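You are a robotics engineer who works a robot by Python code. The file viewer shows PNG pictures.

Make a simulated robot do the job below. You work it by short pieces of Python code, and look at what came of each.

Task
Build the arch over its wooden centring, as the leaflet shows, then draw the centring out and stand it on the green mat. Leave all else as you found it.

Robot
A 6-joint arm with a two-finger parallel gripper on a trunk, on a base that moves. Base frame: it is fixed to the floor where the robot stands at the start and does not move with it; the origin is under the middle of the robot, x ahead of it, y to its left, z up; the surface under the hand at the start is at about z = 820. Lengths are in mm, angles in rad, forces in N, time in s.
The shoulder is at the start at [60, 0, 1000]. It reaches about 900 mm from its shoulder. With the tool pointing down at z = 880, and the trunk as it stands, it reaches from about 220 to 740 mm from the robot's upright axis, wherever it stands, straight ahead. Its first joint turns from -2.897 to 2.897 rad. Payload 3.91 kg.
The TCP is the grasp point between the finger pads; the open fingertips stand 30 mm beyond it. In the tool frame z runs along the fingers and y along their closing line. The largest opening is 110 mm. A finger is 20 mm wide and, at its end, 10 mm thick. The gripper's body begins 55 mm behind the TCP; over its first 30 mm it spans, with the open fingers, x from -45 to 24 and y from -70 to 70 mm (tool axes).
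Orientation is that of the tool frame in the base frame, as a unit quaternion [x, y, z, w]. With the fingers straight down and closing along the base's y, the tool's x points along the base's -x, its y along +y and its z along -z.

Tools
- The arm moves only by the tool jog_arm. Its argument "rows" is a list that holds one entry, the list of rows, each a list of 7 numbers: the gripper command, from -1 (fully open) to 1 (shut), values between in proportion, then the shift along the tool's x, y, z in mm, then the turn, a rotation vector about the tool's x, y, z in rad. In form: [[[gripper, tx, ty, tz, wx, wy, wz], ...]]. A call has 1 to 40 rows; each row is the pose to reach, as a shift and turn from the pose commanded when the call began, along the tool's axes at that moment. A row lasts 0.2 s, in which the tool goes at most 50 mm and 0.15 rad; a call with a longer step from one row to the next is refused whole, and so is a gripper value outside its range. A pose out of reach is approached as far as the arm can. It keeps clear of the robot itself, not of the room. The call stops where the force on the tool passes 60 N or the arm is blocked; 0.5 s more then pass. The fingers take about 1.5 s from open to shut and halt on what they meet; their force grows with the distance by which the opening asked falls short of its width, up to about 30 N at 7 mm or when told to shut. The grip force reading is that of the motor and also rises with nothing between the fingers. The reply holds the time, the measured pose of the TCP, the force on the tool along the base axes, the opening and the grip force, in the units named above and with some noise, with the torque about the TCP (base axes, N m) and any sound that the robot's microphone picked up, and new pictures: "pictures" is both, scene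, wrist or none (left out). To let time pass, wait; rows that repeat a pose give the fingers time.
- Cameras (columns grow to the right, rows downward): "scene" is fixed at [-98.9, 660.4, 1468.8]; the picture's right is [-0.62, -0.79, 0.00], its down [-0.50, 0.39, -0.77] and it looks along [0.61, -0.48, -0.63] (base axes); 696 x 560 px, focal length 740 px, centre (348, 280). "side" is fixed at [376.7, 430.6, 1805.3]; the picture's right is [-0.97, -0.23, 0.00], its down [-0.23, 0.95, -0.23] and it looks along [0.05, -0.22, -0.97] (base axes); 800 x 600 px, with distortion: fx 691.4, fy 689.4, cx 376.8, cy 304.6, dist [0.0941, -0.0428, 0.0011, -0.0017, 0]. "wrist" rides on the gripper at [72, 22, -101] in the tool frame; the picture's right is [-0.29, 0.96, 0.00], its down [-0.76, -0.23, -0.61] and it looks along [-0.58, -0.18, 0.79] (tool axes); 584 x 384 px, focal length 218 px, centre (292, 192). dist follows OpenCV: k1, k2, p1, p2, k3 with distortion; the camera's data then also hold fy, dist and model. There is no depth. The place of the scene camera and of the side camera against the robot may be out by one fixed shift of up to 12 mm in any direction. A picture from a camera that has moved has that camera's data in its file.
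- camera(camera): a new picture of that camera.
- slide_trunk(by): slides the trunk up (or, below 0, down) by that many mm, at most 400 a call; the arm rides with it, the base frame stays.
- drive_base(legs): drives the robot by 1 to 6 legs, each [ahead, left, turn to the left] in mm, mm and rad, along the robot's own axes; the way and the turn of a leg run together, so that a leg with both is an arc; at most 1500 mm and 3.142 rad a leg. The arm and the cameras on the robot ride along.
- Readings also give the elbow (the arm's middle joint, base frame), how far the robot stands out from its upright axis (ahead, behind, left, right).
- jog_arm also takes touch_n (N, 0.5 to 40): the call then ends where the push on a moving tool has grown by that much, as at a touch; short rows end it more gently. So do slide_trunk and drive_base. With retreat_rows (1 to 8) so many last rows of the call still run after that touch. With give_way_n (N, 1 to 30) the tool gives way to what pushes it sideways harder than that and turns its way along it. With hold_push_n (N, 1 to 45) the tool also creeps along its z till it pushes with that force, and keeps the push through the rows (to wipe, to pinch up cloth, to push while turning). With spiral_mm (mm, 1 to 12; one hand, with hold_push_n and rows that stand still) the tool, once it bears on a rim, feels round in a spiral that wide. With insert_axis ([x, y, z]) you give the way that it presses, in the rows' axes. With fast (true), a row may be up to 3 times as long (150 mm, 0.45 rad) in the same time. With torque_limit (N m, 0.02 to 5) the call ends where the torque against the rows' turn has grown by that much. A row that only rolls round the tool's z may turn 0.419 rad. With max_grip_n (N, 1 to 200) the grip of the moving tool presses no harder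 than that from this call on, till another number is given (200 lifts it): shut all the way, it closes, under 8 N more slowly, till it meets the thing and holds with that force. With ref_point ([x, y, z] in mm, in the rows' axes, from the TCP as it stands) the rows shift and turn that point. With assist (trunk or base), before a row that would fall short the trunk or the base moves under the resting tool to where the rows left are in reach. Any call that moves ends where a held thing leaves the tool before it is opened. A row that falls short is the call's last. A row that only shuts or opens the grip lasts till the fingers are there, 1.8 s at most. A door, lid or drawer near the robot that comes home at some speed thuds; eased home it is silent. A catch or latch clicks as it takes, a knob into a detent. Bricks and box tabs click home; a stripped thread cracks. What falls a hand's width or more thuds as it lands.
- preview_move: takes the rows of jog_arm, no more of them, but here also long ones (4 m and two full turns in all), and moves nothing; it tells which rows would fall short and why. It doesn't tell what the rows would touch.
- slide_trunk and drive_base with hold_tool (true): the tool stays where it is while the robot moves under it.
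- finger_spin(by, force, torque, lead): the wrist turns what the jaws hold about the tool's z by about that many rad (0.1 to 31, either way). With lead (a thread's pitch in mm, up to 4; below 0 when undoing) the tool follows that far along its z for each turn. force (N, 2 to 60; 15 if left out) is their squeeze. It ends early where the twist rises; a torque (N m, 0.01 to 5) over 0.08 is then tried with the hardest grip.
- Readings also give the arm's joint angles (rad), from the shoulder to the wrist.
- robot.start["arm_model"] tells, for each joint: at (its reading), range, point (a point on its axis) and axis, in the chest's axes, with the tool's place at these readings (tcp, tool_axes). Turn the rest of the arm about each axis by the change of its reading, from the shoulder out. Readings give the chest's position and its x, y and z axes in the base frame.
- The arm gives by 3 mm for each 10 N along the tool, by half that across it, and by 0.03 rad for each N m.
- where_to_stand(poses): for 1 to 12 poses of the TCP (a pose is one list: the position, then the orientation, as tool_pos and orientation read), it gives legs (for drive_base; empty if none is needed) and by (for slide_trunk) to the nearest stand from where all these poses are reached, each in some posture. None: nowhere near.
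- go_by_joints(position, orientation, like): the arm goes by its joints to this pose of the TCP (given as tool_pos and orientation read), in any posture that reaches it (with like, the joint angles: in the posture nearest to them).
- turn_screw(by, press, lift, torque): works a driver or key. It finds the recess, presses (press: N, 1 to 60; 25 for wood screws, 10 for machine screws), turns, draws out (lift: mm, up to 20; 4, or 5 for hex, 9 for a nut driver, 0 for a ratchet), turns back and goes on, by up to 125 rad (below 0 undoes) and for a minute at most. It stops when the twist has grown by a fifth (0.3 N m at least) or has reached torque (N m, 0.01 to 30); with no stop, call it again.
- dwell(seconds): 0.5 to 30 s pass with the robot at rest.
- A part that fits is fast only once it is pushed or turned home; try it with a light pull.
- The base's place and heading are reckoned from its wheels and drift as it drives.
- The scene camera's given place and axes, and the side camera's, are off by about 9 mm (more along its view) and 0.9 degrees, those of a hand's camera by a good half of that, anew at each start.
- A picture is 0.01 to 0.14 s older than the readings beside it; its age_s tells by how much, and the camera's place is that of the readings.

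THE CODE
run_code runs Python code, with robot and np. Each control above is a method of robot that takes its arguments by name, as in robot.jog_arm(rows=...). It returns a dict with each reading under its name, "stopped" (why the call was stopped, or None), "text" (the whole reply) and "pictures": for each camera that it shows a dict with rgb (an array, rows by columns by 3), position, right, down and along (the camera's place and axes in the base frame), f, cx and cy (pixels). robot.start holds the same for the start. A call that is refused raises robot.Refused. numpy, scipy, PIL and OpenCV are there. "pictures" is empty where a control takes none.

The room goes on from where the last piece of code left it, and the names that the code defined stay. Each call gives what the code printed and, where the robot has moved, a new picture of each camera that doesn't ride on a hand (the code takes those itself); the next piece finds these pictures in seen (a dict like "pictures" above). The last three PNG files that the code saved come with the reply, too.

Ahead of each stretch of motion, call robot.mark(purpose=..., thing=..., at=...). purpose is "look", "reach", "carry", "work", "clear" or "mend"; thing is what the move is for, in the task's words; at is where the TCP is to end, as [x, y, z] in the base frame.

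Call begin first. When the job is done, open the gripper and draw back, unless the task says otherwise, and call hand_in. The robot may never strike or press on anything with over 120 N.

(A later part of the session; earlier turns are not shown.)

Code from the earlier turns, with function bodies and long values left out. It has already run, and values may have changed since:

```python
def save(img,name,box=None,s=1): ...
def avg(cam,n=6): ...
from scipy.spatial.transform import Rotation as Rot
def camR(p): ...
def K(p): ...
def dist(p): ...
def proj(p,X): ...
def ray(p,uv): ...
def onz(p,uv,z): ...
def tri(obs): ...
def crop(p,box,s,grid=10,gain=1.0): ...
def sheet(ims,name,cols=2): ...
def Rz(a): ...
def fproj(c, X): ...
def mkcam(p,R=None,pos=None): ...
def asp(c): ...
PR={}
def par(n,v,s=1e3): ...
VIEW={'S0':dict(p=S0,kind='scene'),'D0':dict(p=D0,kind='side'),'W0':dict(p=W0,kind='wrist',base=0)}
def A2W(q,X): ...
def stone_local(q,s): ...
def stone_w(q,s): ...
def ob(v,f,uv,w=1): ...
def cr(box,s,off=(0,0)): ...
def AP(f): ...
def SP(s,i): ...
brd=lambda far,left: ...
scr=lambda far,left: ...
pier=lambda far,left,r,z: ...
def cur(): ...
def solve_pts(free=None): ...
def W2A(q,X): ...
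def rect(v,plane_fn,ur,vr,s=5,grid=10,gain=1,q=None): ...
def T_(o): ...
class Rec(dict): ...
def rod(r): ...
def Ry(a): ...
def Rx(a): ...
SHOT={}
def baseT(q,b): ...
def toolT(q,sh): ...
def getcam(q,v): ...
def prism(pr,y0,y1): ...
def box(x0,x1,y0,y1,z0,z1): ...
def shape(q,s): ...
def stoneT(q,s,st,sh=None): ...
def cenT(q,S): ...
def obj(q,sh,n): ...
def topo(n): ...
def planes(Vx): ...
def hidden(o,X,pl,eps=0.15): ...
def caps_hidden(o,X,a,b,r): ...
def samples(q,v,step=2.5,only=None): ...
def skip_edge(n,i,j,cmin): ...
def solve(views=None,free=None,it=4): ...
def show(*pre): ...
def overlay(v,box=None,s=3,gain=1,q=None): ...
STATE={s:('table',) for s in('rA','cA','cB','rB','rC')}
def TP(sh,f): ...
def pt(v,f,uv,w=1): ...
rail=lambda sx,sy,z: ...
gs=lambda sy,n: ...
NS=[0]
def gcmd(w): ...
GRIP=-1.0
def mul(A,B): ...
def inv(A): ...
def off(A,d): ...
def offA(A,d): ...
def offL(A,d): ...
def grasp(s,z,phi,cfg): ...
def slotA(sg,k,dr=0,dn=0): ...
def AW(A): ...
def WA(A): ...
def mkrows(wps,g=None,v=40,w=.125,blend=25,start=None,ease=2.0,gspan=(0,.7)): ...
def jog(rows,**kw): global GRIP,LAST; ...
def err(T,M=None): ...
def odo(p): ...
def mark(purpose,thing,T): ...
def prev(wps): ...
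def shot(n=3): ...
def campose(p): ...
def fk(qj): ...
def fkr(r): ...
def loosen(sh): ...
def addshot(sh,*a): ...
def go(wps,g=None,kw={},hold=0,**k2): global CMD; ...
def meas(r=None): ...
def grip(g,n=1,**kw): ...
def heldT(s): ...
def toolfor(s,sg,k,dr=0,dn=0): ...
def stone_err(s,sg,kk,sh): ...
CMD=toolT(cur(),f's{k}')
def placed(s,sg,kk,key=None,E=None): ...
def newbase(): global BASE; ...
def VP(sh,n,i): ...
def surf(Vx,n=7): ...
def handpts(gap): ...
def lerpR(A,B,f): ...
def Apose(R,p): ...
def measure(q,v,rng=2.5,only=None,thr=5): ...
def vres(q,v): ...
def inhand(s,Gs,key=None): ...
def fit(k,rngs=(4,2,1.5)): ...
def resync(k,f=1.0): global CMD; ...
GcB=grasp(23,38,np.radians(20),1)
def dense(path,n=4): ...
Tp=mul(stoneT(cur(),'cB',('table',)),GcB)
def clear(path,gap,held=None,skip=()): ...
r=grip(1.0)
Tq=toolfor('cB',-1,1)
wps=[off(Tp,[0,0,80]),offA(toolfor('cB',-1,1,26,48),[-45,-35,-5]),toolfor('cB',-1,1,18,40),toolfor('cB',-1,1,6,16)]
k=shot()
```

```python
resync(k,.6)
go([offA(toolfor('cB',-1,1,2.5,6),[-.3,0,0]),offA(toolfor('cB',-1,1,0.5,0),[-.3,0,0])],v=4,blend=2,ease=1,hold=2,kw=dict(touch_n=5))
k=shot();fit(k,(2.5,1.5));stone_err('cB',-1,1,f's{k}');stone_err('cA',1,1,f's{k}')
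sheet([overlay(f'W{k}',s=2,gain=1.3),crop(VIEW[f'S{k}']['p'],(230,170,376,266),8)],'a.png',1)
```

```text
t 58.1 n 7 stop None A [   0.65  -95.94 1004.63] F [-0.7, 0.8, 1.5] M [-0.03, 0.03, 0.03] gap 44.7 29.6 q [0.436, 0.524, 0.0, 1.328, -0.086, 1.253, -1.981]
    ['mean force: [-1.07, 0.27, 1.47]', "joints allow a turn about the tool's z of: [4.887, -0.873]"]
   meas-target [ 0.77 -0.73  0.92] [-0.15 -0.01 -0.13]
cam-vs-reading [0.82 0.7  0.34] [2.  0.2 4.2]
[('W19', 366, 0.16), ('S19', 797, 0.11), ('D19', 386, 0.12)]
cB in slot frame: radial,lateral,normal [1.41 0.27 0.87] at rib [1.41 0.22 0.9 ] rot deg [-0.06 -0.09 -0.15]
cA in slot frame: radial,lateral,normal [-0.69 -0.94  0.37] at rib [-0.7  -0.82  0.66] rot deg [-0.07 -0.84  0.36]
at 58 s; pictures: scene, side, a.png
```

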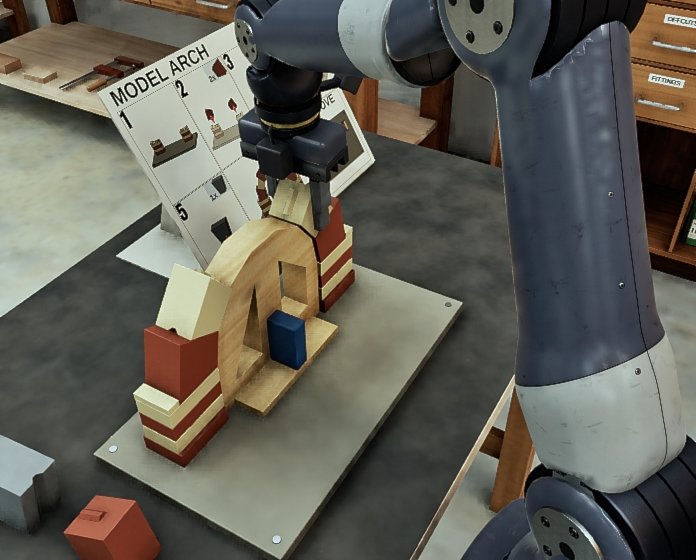

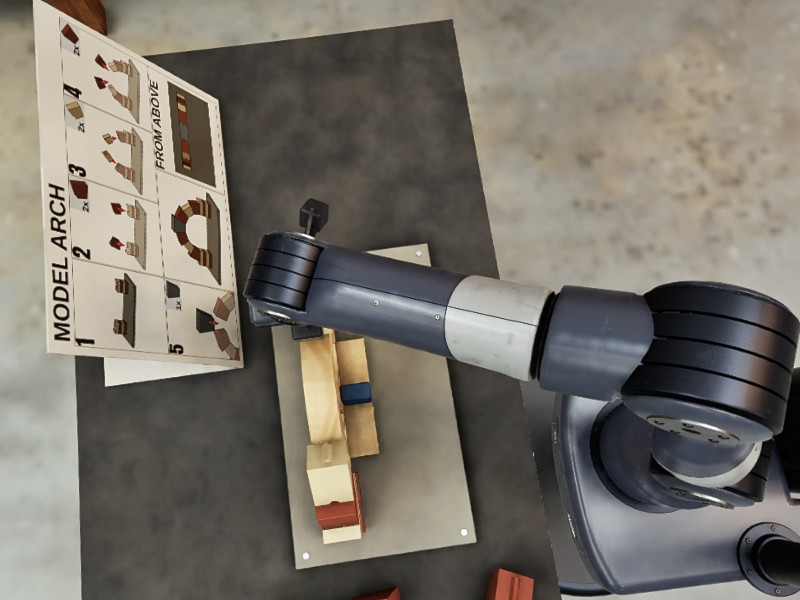

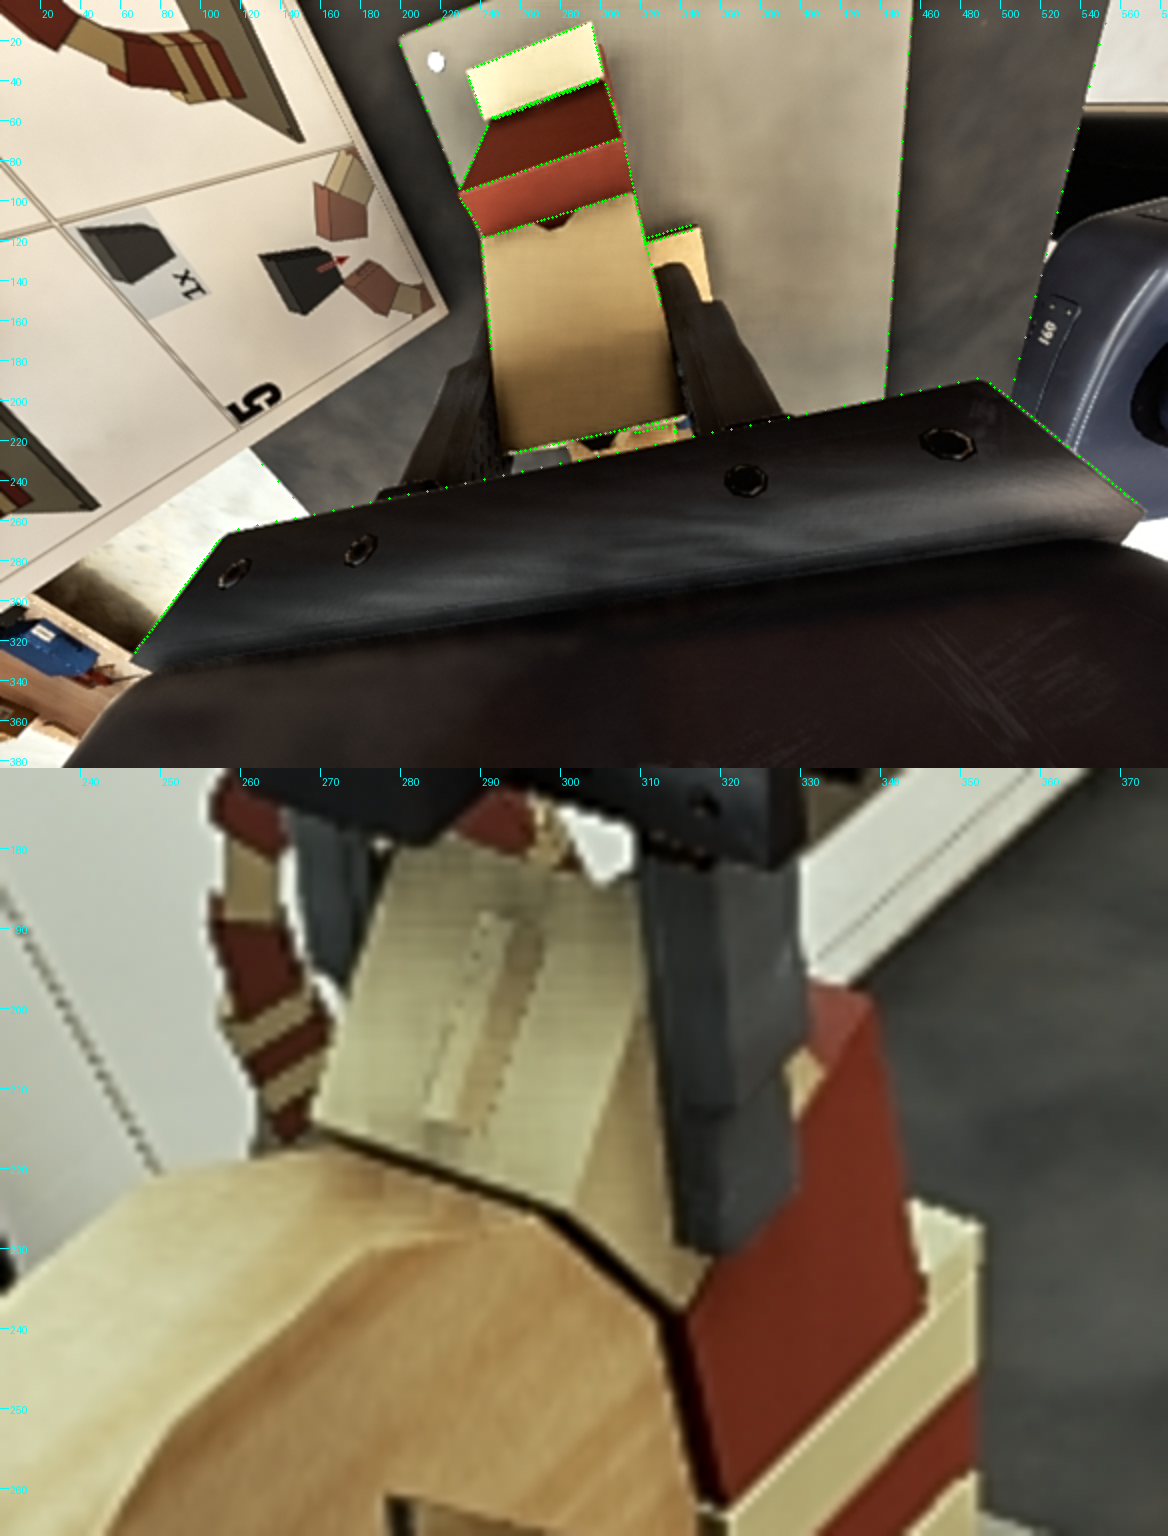

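```python
placed('cB',-1,1)
GrD=grasp(33,37,np.radians(33),-1);Tp=mul(stoneT(cur(),'rD',('table',)),GrD)
wps=[offL(CMD,[0,0,-82]),Apose(lerpR(CMD[0],Tp[0],.25),[-75,20,1078]),offL(Tp,[0,0,-115]),offL(Tp,[0,0,-70])]
rows=mkrows(wps,start=CMD);assert clear(dense(mkrows.path+[Tp]),70)>8
P0=meas();txt=robot.preview_move(rows=[[[GRIP]+(P0[0].T@(t-P0[1])).tolist()+Rot.from_matrix(P0[0].T@R).as_rotvec().tolist() for R,t in wps+[Tp,off(Tp,[0,0,100]),mul(AW(slotA(1,2)),GrD)]]])['text'];print(txt);assert 'every row' in txt
mark('clear','second cream stone',wps[0])
grip(gcmd(70))
mark('reach','third red stone',Tp)
go(wps)
k=shot();fit(k);show('rD',f's{k}');stone_err('cB',-1,1,f's{k}')
overlay(f'W{k}',s=2,gain=1.3).save('a.png')
Tp=mul(stoneT(cur(),'rD',('table',)),GrD);print(err(offL(Tp,[0,0,-70]),toolT(cur(),f's{k}')))
```

```text
72 [(('f', 'table'), (6.4, 71)), (('f', 'cB'), (9.2, 10)), (('f', 'rA'), (12.5, 0)), (('f', 'rD'), (12.7, 63)), (('f', 'cen'), (17.1, 4)), (('f', 'cA'), (18.5, 30))]
every row is in reach
t 58.9 n 1 stop None A [  -0.48  -95.97 1005.33] F [-0.4, 0.2, 0.4] M [-0.04, -0.01, -0.03] gap 69.3 0.1 q [0.438, 0.524, 0.0, 1.328, -0.087, 1.251, -1.981]
    ['mean force: [-0.28, 0.36, 0.44]', "joints allow a turn about the tool's z of: [4.887, -0.873]"]
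t 63.3 n 17 stop None A [-175.41  324.15  915.31] F [1.1, -0.5, -0.7] M [0.01, -0.02, -0.02] gap 69.3 0.0 q [-0.801, 0.586, 0.0, 1.655, -0.194, 1.447, -0.283]
    ["joints allow a turn about the tool's z of: [3.142, -2.618]"]
   meas-target [ 1.32  1.05 -1.48] [ 0.1  -0.08 -0.26]
cam-vs-reading [0.97 0.33 0.13] [ 0.7  1.4 -2.5]
[('W20', 480, 0.12), ('S20', 33, 0.1), ('D20', 565, 0.11)]
rD_x=178.53±0.46, rD_y=530.07±0.43, rD_yaw=1.5276±0.0017, s20_t0=-0.09±0.26, s20_r0=-0.0016±0.0008, s20_t1=-0.65±0.32, s20_r1=-0.0002±0.0008, s20_t2=0.17±0.27, s20_r2=0.0010±0.0006
cB in slot frame: radial,lateral,normal [-0.81 -0.01  0.36] at rib [-0.81  0.01  0.29] rot deg [-0.11  0.18  0.04]
(array([ 0.85,  0.38, -1.03]), array([ 0.01, -0.05, -0.11]))
at 63 s; pictures: scene, side, a.png
```

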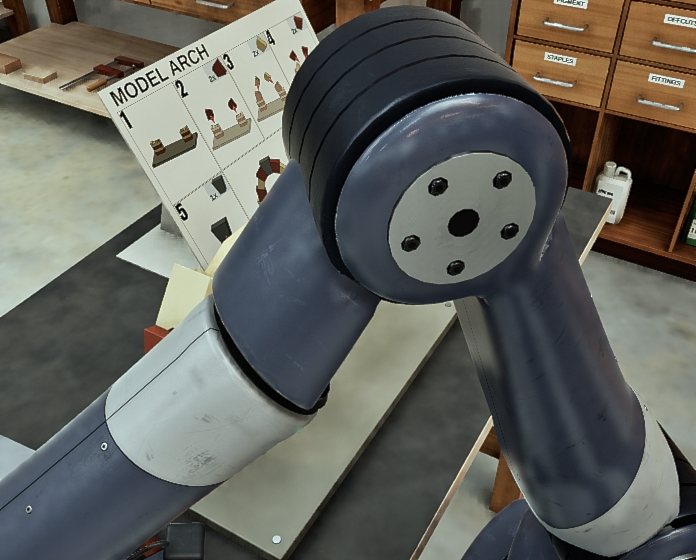

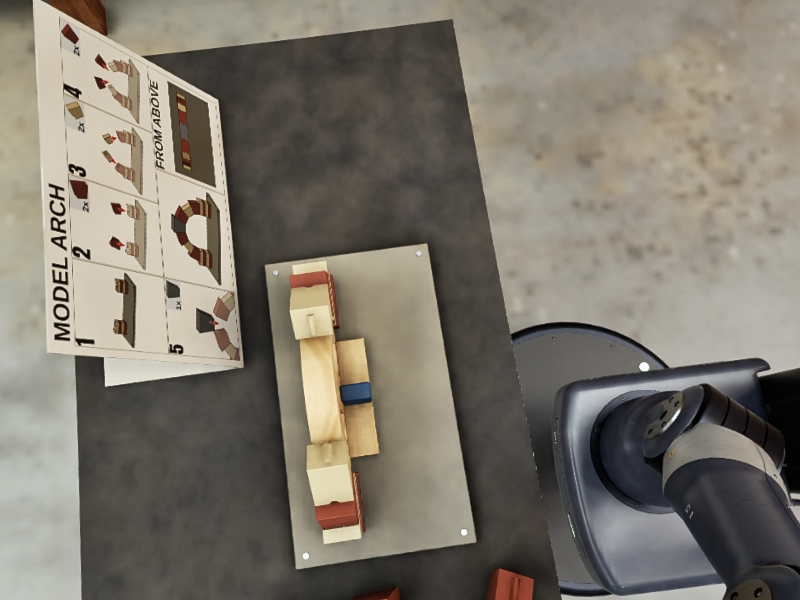

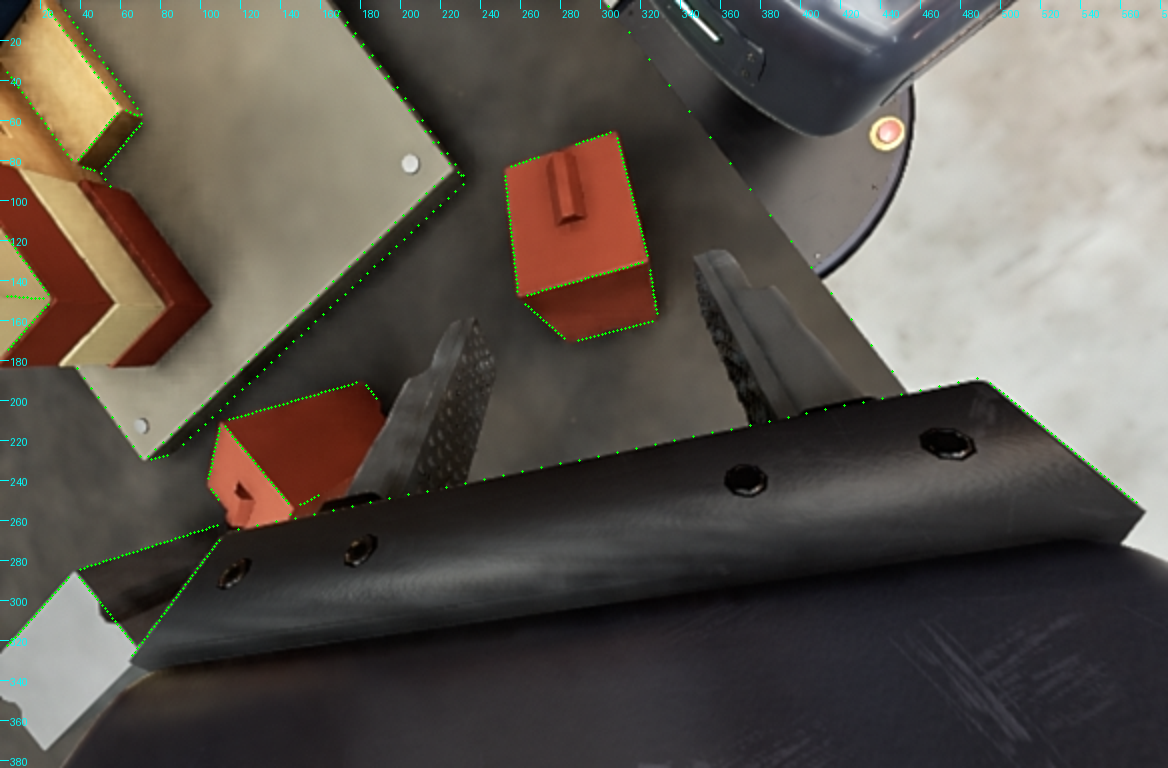

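```python
resync(k,.5)
go([Tp],v=25,ease=1.5)
r=grip(1.0)
assert 42<r['finger_gap']<47
inhand('rD',GrD)
k=shot();fit(k,(4,2));show('hrD','K')
Tq=toolfor('rD',1,2);print(WA(Tq)[1])
wps=[off(Tp,[0,0,90]),offA(Tq,[-55,45,62]),offA(Tq,[0,0,52]),toolfor('rD',1,2,12,12)]
rows=mkrows(wps,start=CMD);assert clear(dense(mkrows.path),45,'rD')>8
mark('carry','third red stone',Tq)
go(wps)
k=shot();fit(k);show('hrD',f's{k}','c_y');stone_err('rD',1,2,f's{k}');stone_err('cA',1,1,f's{k}');stone_err('cB',-1,1,f's{k}')
sheet([overlay(f'W{k}',s=2,gain=1.3),overlay(f'S{k}',(100,150,392,342),s=4)],'a.png',1)
```

```text
t 64.7 n 5 stop None A [-190.96  287.49  857.78] F [-0.3, 0.0, -0.6] M [-0.02, -0.01, -0.02] gap 69.3 0.0 q [-0.764, 0.644, 0.0, 1.81, -0.225, 1.234, -0.264]
    ["joints allow a turn about the tool's z of: [3.142, -2.618]"]
   meas-target [ 0.95 -0.67 -0.05] [ 0.2   0.01 -0.04]
t 65.9 n 1 stop None A [-191.24  287.03  858.09] F [1.4, -1.6, 2.0] M [0.05, -0.03, -0.02] gap 44.6 29.6 q [-0.766, 0.646, 0.0, 1.808, -0.225, 1.236, -0.262]
    ['mean force: [0.39, -0.03, 0.94]', "joints allow a turn about the tool's z of: [3.142, -2.618]"]
cam-vs-reading [0.92 0.2  0.9 ] [4.3 0.1 1. ]
[('W21', 376, 0.18), ('S21', 40, 0.1), ('D21', 557, 0.11)]
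K_x=442.58±2.76, K_y=660.67±1.36, K_yaw=0.4477±0.0014, K_w=22.25±3.00, K_h=75.27±0.13, K_a=0.2287±0.0016, hrD_t0=-1.40±0.14, hrD_r0=-0.0006±0.0037, hrD_t1=0.05±0.19, hrD_r1=-0.0084±0.0022, hrD_t2=-0.06±0.40, hrD_r2=0.0003±0.0025
[   0.08   53.21 1043.03]
60 [(('held', 'table'), (1.6, 0)), (('f', 'table'), (8.7, 0)), (('held', 'cA'), (11.5, 59)), (('held', 'cen'), (15.2, 59)), (('f', 'cA'), (18.5, 59))]
t 69.7 n 15 stop None A [   1.38   51.26 1060.59] F [-0.1, 0.3, -1.1] M [0.03, 0.0, 0.02] gap 44.6 30.1 q [0.304, 0.426, 0.0, 1.325, 0.297, 1.494, -1.915]
    ["joints allow a turn about the tool's z of: [4.887, -1.047]"]
   meas-target [ 1.3  -0.06  0.7 ] [-0.11  0.12 -0.01]
cam-vs-reading [-0.49  0.07  1.2 ] [ 0.2 -1.1  1.8]
[('W22', 382, 0.18), ('S22', 878, 0.12), ('D22', 303, 0.12)]
c_yaw=0.0009±0.0003, c_y=-0.04±0.04, hrD_t0=-1.38±0.11, hrD_r0=0.0010±0.0025, hrD_t1=0.17±0.13, hrD_r1=-0.0076±0.0014, hrD_t2=-0.30±0.37, hrD_r2=-0.0000±0.0017, s22_t0=0.17±0.19, s22_r0=0.0008±0.0008, s22_t1=-0.56±0.21, s22_r1=0.0006±0.0007, s22_t2=-0.82±0.19, s22_r2=-0.0004±0.0009
rD in slot frame: radial,lateral,normal [11.48 -1.02 12.63] at rib [11.48 -1.08 12.6 ] rot deg [ 0.15  0.09 -0.15]
cA in slot frame: radial,lateral,normal [-0.67 -0.93  0.3 ] at rib [-0.67 -0.82  0.61] rot deg [-0.07 -0.88  0.31]
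cB in slot frame: radial,lateral,normal [-0.73 -0.09  0.46] at rib [-0.73 -0.05  0.41] rot deg [-0.12  0.14  0.11]
at 70 s; pictures: scene, side, a.png
```

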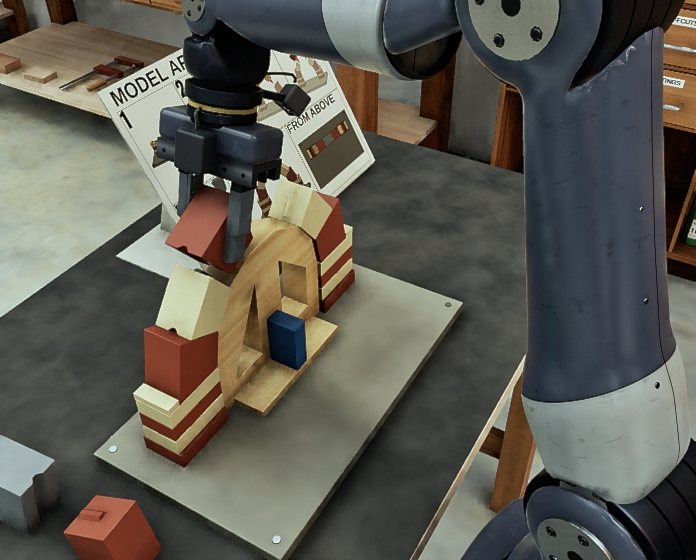

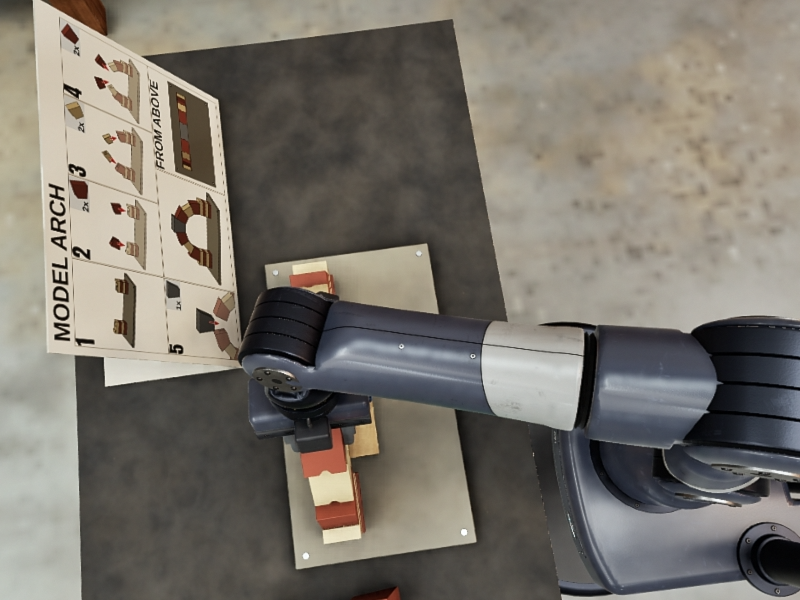

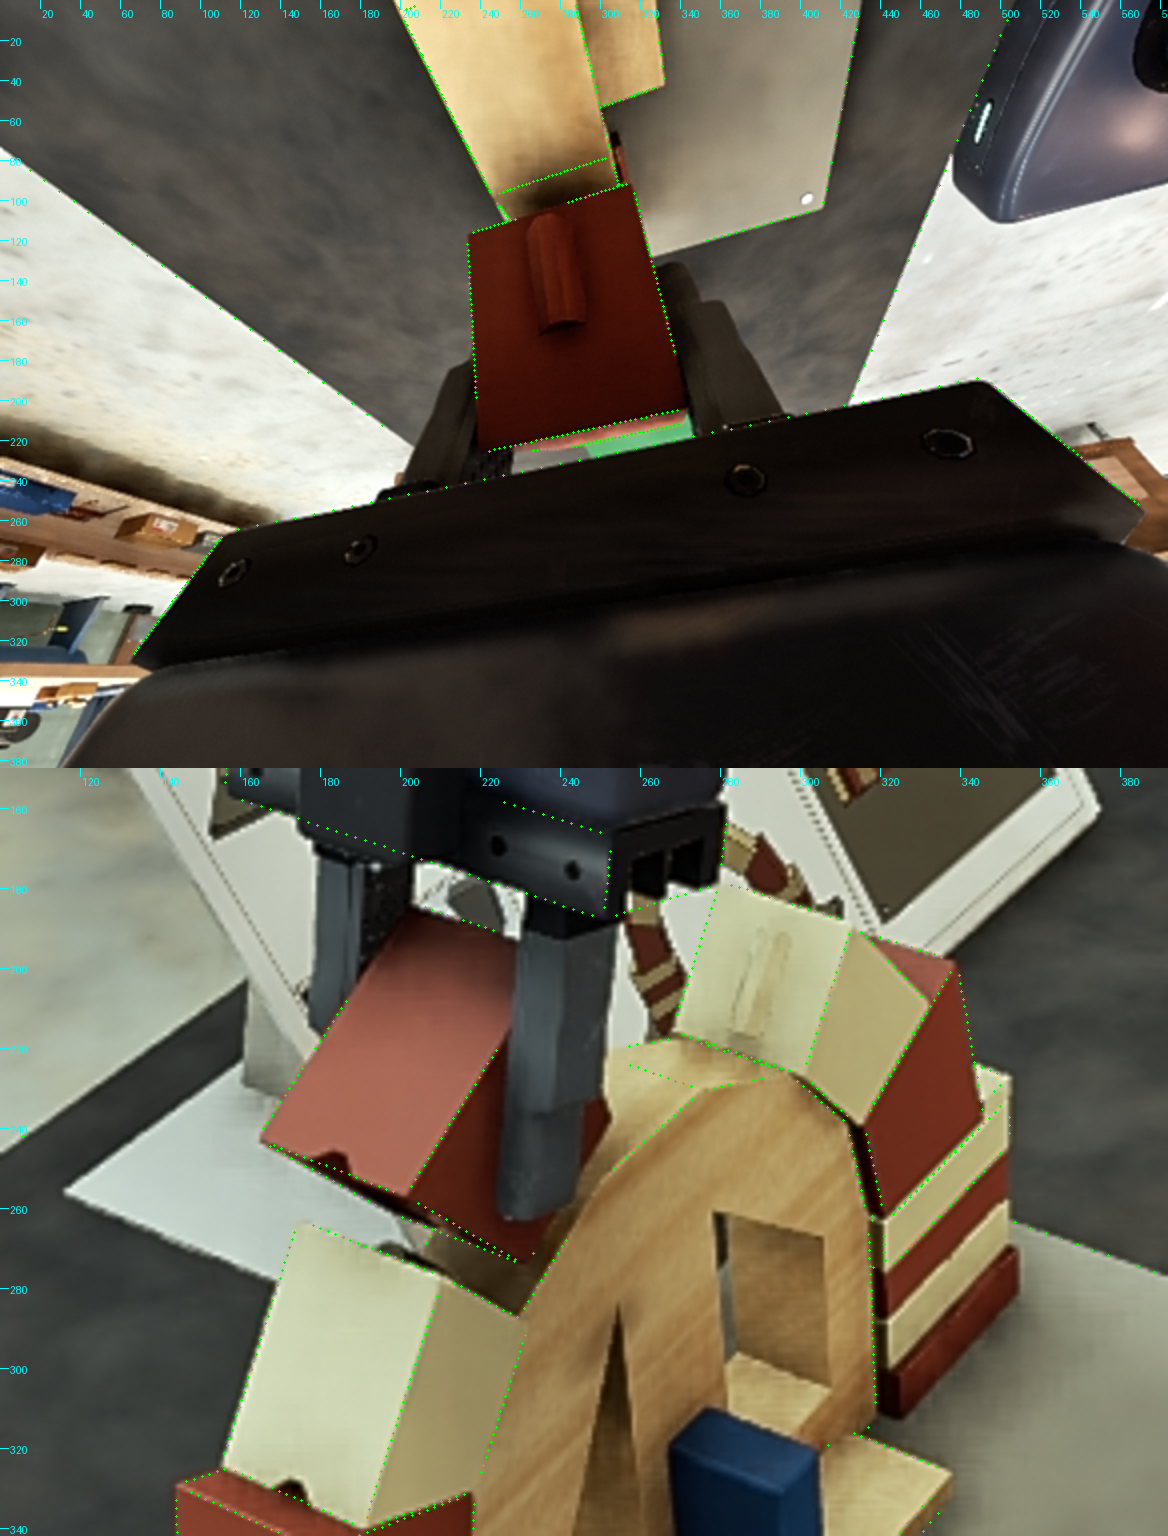

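```python
resync(k,.6)
go([offA(toolfor('rD',1,2,4,5.5),[.4,0,0]),offA(toolfor('rD',1,2,-0.4,0.2),[.4,0,0])],v=4,blend=2,ease=1,hold=2,kw=dict(touch_n=4))
k=shot();fit(k,(2.5,1.5));stone_err('rD',1,2,f's{k}');stone_err('cA',1,1,f's{k}')
sheet([overlay(f'W{k}',s=2,gain=1.3),crop(VIEW[f'S{k}']['p'],(130,190,296,346),7)],'a.png',1)
```

```text
t 71.5 n 8 stop None A [   1.46   52.69 1043.01] F [-0.3, 0.0, -0.4] M [-0.03, -0.01, -0.02] gap 44.6 30.0 q [0.298, 0.435, 0.0, 1.361, 0.298, 1.45, -1.923]
    ['mean force: [0.29, -0.28, -0.45]', "joints allow a turn about the tool's z of: [4.887, -1.047]"]
   meas-target [ 0.93 -0.16  0.35] [-0.17  0.15 -0.04]
cam-vs-reading [-1.06  0.29  0.27] [-0.1 -2.3  1.3]
[('W23', 398, 0.13), ('S23', 812, 0.12), ('D23', 317, 0.12)]
rD in slot frame: radial,lateral,normal [ 0.38 -0.61  0.91] at rib [ 0.38 -0.68  0.87] rot deg [ 0.15  0.13 -0.19]
cA in slot frame: radial,lateral,normal [-0.65 -0.91  0.3 ] at rib [-0.65 -0.8   0.6 ] rot deg [-0.05 -0.87  0.31]
at 72 s; pictures: scene, side
```

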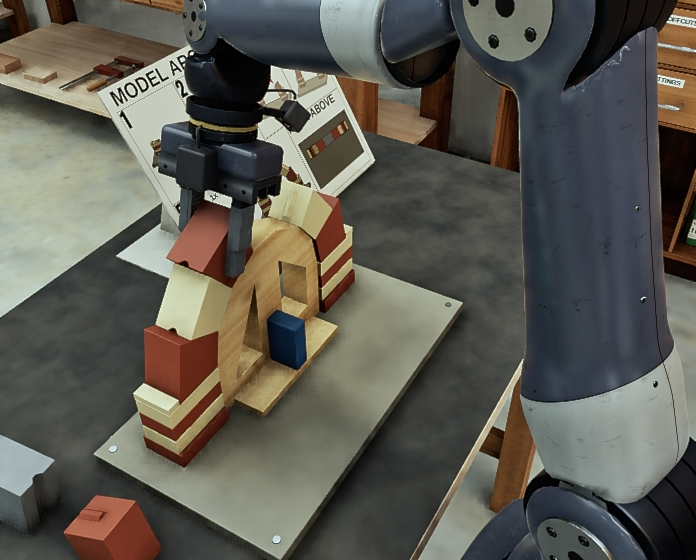

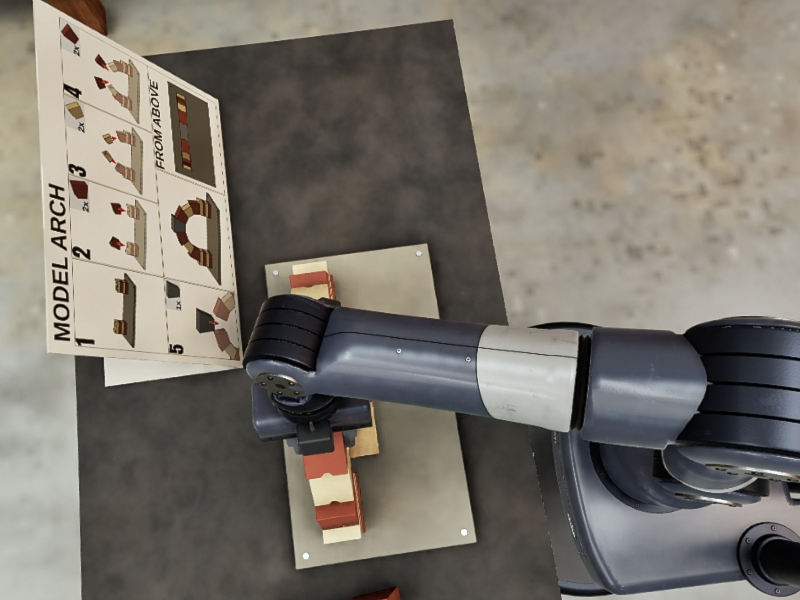

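```python
def prevok(wps):
    P0=meas();txt=robot.preview_move(rows=[[[GRIP]+(P0[0].T@(t-P0[1])).tolist()+Rot.from_matrix(P0[0].T@R).as_rotvec().tolist() for R,t in wps]])['text'];print(txt);return 'every row' in txt
placed('rD',1,2,E=slotA(1,2,-.8,.5))
GrC=grasp(33,37,np.radians(33),1);Tp=mul(stoneT(cur(),'rC',('table',)),GrC)
wps=[offL(CMD,[0,0,-88]),Apose(lerpR(CMD[0],Tp[0],.25),[-90,110,1115]),offL(Tp,[0,0,-120]),offL(Tp,[0,0,-70])]
rows=mkrows(wps,start=CMD);assert clear(dense(mkrows.path+[Tp]),70)>8
assert prevok(wps+[Tp,off(Tp,[0,0,100]),mul(AW(slotA(-1,2)),GrC)])
mark('clear','third red stone',wps[0])
grip(gcmd(70))
mark('reach','fourth red stone',Tp)
go(wps)
k=shot();fit(k);show('rC',f's{k}');stone_err('rD',1,2,f's{k}')
overlay(f'W{k}',s=2,gain=1.3).save('a.png')
Tp=mul(stoneT(cur(),'rC',('table',)),GrC);print(err(offL(Tp,[0,0,-70]),toolT(cur(),f's{k}')))
```

```text
76 [(('f', 'table'), (6.4, 75)), (('f', 'rD'), (11.6, 11)), (('f', 'cA'), (12.5, 1)), (('f', 'rC'), (12.8, 75)), (('f', 'board'), (14.0, 75)), (('f', 'cen'), (16.6, 2)), (('mot', 'rC'), (18.7, 75))]
every row is in reach
t 72.3 n 1 stop None A [   0.97   52.49 1043.23] F [-0.4, -0.5, -0.1] M [0.01, -0.06, 0.01] gap 69.4 0.1 q [0.304, 0.433, 0.0, 1.367, 0.305, 1.443, -1.932]
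    ['mean force: [0.06, 0.0, -0.46]', "joints allow a turn about the tool's z of: [4.887, -1.047]"]
t 77.1 n 18 stop None A [-71.41 272.75 917.8 ] F [0.9, -0.7, -0.2] M [0.01, 0.0, -0.02] gap 69.4 0.0 q [-0.529, 0.293, 0.0, 2.108, -0.859, 0.323, 1.218]
    ["joints allow a turn about the tool's z of: [1.745, -4.189]"]
   meas-target [0.3  0.96 1.26] [-0.34 -0.02  0.13]
cam-vs-reading [-0.49 -0.26  0.74] [-1.2 -1.9  3.7]
[('W24', 393, 0.15), ('S24', 324, 0.11), ('D24', 519, 0.12)]
rC_x=362.40±0.49, rC_y=621.34±0.38, rC_yaw=-2.7011±0.0011, s24_t0=0.17±0.26, s24_r0=0.0009±0.0009, s24_t1=-0.39±0.23, s24_r1=0.0008±0.0010, s24_t2=-0.50±0.21, s24_r2=-0.0007±0.0009
rD in slot frame: radial,lateral,normal [-0.2  -0.51  0.36] at rib [-0.2  -0.48  0.55] rot deg [ 0.33 -0.55  0.11]
(array([0.3 , 0.5 , 0.72]), array([-0.28,  0.01,  0.09]))
at 77 s; pictures: scene, side, a.png
```

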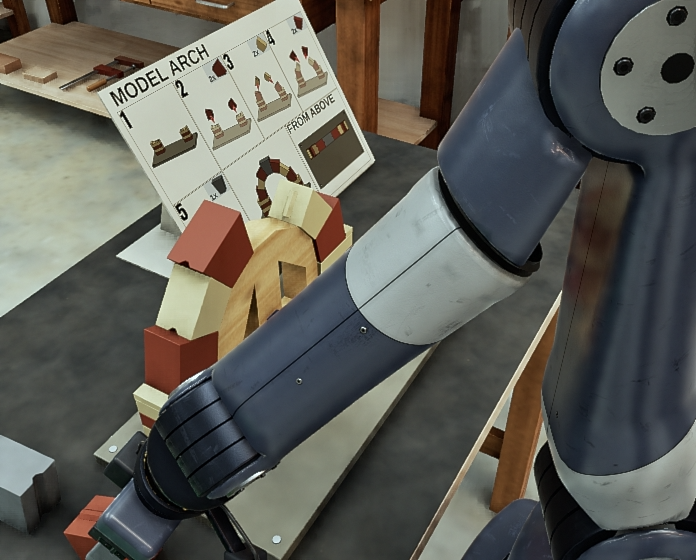

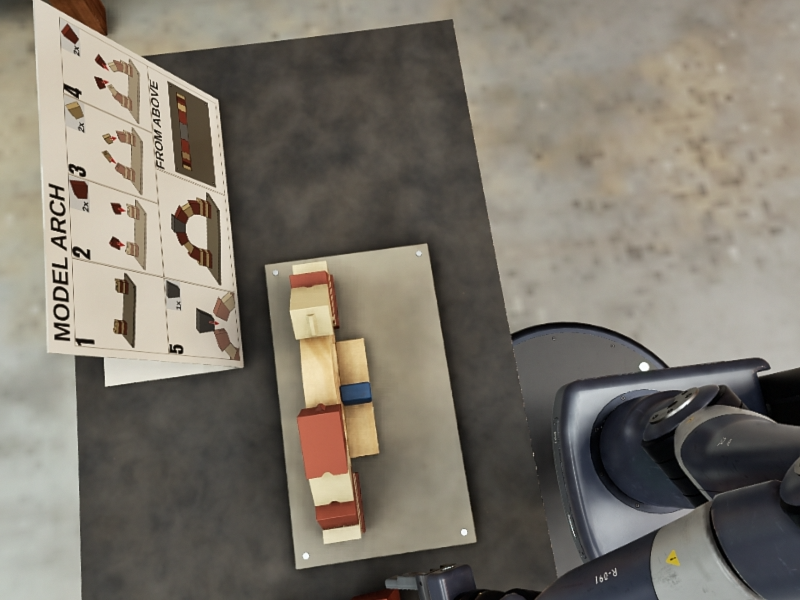

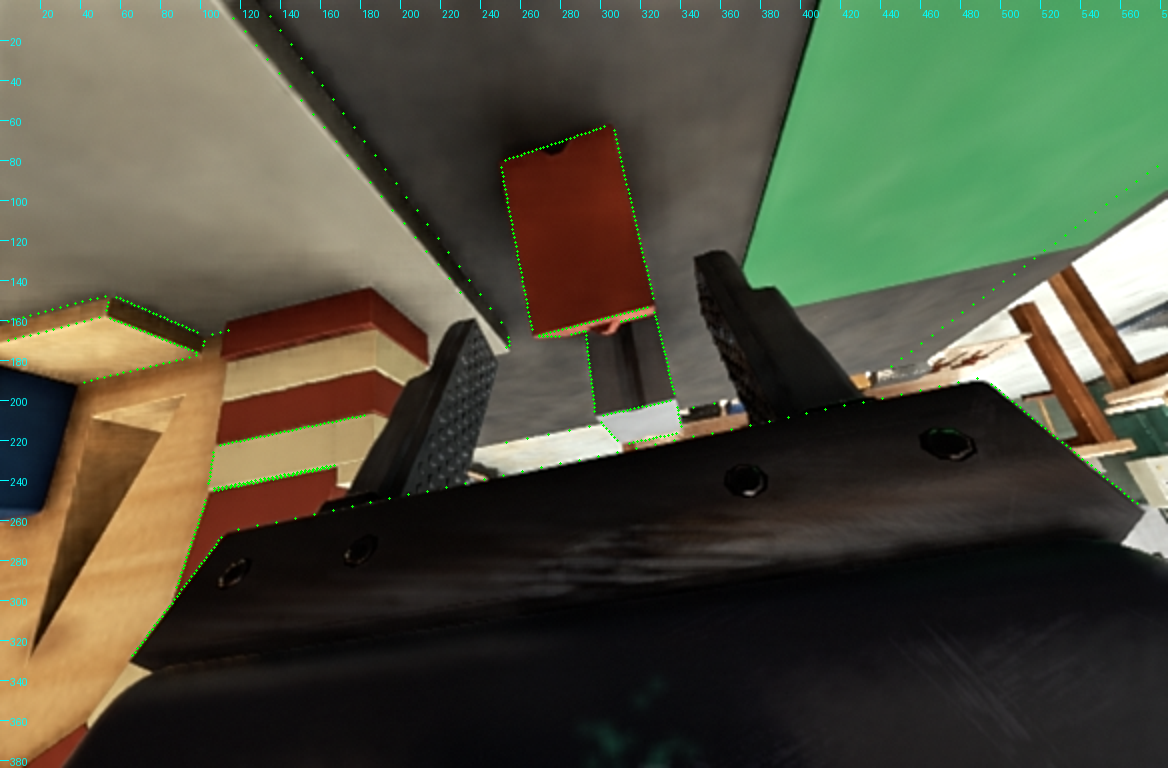

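```python
q=cur();cw=asp(getcam(q,f'W{k}'));print('mat',[W2A(q,onz(cw,np.array(uv)/2,q['zt']+2))[0] for uv in((1085,245),(810,303),(1168,188),(820,0),(745,270))])
PR['ty1'][0]=PR['ty1'][1]=630
resync(k,.5)
go([Tp],v=25,ease=1.5)
r=grip(1.0)
assert 42<r['finger_gap']<47
inhand('rC',GrC)
k=shot();fit(k,(4,2));show('hrC')
Tq=toolfor('rC',-1,2);print(WA(Tq)[1])
wps=[offA(Tp,[-15,0,70]),Apose(lerpR(Tp[0],Tq[0],.45),[-100,140,1040]),offA(Tq,[-60,5,66]),offA(Tq,[0,0,54]),toolfor('rC',-1,2,12,12)]
rows=mkrows(wps,start=CMD);assert clear(dense(mkrows.path),45,'rC')>8
assert prevok(wps)
mark('carry','fourth red stone',Tq)
go(wps)
k=shot();fit(k);show('hrC',f's{k}','c_y');stone_err('rC',-1,2,f's{k}');stone_err('rD',1,2,f's{k}');stone_err('cB',-1,1,f's{k}')
sheet([overlay(f'W{k}',s=2,gain=1.3),overlay(f'S{k}',(100,110,392,302),s=4)],'b.png',1)
```

```text
mat [array([120.16, 598.78, 822.84]), array([119.88, 418.73, 822.84]), array([ 68.74, 599.52, 822.84]), array([-85.65, 359.71, 822.84]), array([ 55.58, 361.75, 822.84])]
t 78.6 n 5 stop None A [-34.47 274.77 859.27] F [-0.4, -0.8, -0.6] M [-0.01, 0.01, -0.01] gap 69.4 0.1 q [-0.475, 0.531, 0.0, 2.04, -1.424, 0.216, 1.759]
    ["joints allow a turn about the tool's z of: [1.222, -4.712]"]
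   meas-target [-0.79  0.2   1.43] [-0.27 -0.07 -0.02]
t 79.8 n 1 stop None A [-33.88 275.09 859.16] F [-0.3, -0.3, 0.9] M [0.01, 0.04, -0.02] gap 44.7 30.0 q [-0.473, 0.532, 0.0, 2.04, -1.436, 0.211, 1.773]
    ['mean force: [-0.23, 0.07, 0.08]', "joints allow a turn about the tool's z of: [1.222, -4.712]"]
cam-vs-reading [0.06 0.41 2.33] [-0.5 -4.2  2.6]
[('W25', 230, 0.11), ('S25', 224, 0.1), ('D25', 506, 0.12)]
hrC_t0=-0.82±0.29, hrC_r0=-0.0004±0.0034, hrC_t1=0.10±0.21, hrC_r1=-0.0032±0.0070, hrC_t2=-0.42±0.48, hrC_r2=-0.0009±0.0033
[   0.12  -55.2  1043.39]
80 [(('held', 'table'), (3.1, 0)), (('f', 'table'), (8.7, 0)), (('held', 'cB'), (11.9, 79)), (('f', 'rD'), (14.1, 54)), (('held', 'cen'), (15.2, 79)), (('held', 'rD'), (17.7, 60)), (('f', 'cB'), (17.8, 79)), (('held', 'lippL'), (19.3, 22)), (('f', 'lippL'), (21.6, 19)), (('held', 'cA'), (21.9, 48)), (('held', 'pierL'), (23.6, 21)), (('f', 'rB'), (23.8, 25)), (('f', 'pierL'), (24.6, 18)), (('held', 'rB'), (24.8, 32))]
every row is in reach
t 85.0 n 20 stop None A [  -1.31  -52.91 1060.26] F [0.0, 0.0, -1.0] M [-0.01, 0.0, 0.02] gap 44.7 30.6 q [0.258, 0.4, 0.0, 1.358, -0.312, 1.309, -1.766]
    ["joints allow a turn about the tool's z of: [4.712, -1.222]"]
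   meas-target [-1.43  0.4   0.01] [ 0.38 -0.22  0.24]
cam-vs-reading [-0.49  1.91  0.32] [2.  0.6 3.5]
[('W26', 299, 0.19), ('S26', 773, 0.11), ('D26', 256, 0.13)]
c_yaw=0.0009±0.0003, c_y=-0.03±0.03, hrC_t0=-0.72±0.23, hrC_r0=0.0012±0.0026, hrC_t1=0.08±0.18, hrC_r1=-0.0049±0.0054, hrC_t2=-0.36±0.36, hrC_r2=-0.0012±0.0029, s26_t0=0.33±0.20, s26_r0=-0.0014±0.0008, s26_t1=-0.30±0.20, s26_r1=-0.0001±0.0007, s26_t2=0.36±0.21, s26_r2=-0.0008±0.0009
rC in slot frame: radial,lateral,normal [12.22 -1.01 12.31] at rib [12.22 -1.02 12.24] rot deg [ 0.36  0.21 -0.06]
rD in slot frame: radial,lateral,normal [-0.19 -0.46  0.39] at rib [-0.19 -0.44  0.58] rot deg [ 0.34 -0.56  0.06]
cB in slot frame: radial,lateral,normal [-0.74 -0.19  0.41] at rib [-0.74 -0.16  0.37] rot deg [-0.19  0.12  0.1 ]
at 85 s; pictures: scene, side, b.png
```

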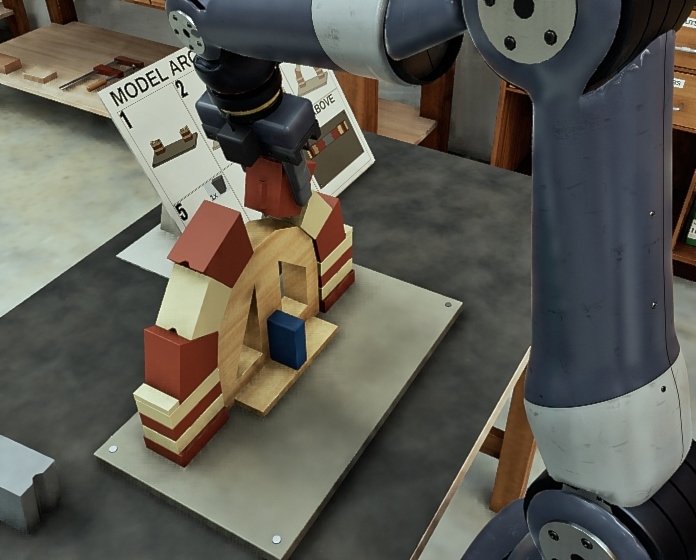

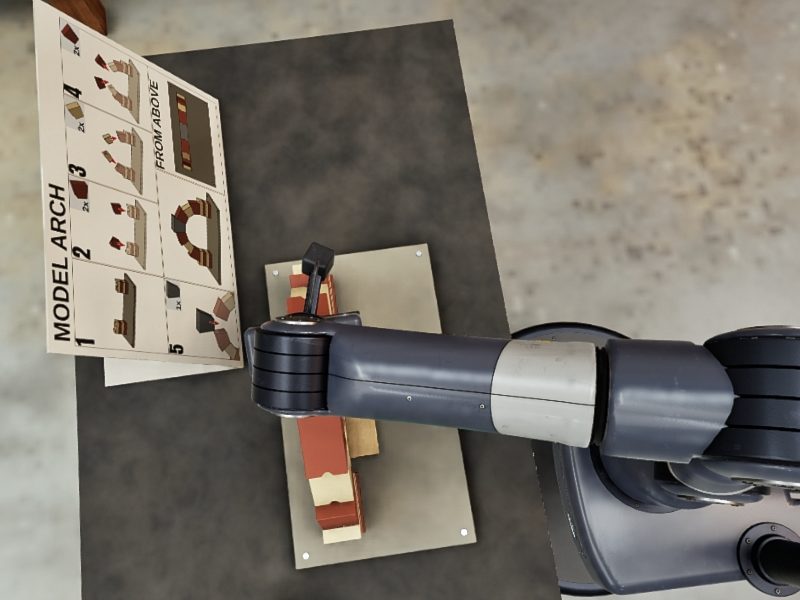

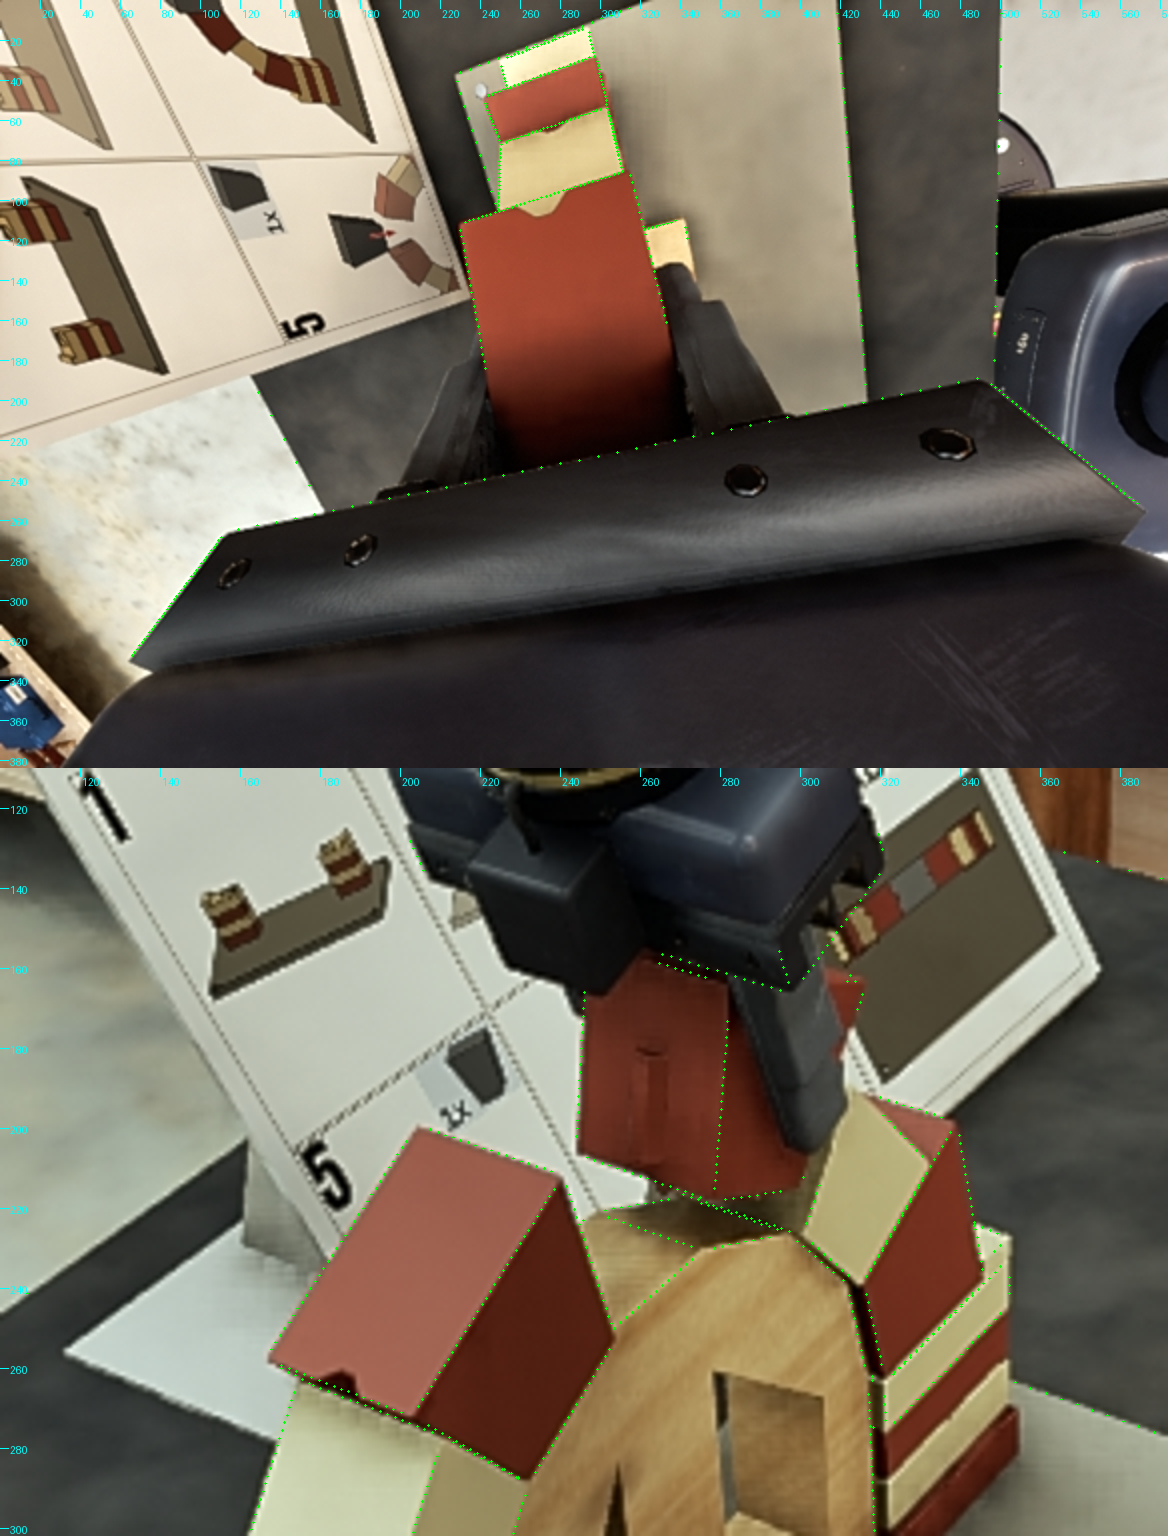

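```python
resync(k,.6)
go([offA(toolfor('rC',-1,2,4,5.5),[0,0,0]),offA(toolfor('rC',-1,2,-0.4,-0.1),[0,0,0])],v=4,blend=2,ease=1,hold=2,kw=dict(touch_n=4))
k=shot();fit(k,(2.5,1.5));stone_err('rC',-1,2,f's{k}')
sheet([overlay(f'W{k}',s=2,gain=1.3),crop(VIEW[f'S{k}']['p'],(200,150,366,276),7)],'c.png',1)
```

```text
t 86.8 n 8 stop None A [  -0.21  -55.2  1044.68] F [-0.3, 0.5, 0.8] M [0.02, 0.0, 0.01] gap 44.7 30.4 q [0.258, 0.421, 0.0, 1.381, -0.323, 1.274, -1.752]
    ['mean force: [-0.48, 1.3, 0.77]', "joints allow a turn about the tool's z of: [4.712, -1.222]"]
   meas-target [-0.38 -0.21  1.68] [0.03 0.29 0.33]
cam-vs-reading [-0.15  0.18  2.13] [ 2.9 -0.2  3.2]
[('W27', 331, 0.18), ('S27', 740, 0.11), ('D27', 251, 0.12)]
rC in slot frame: radial,lateral,normal [0.4  0.11 0.5 ] at rib [0.4  0.23 0.54] rot deg [ 0.04 -0.13  0.36]
at 87 s; pictures: scene, side, c.png
```

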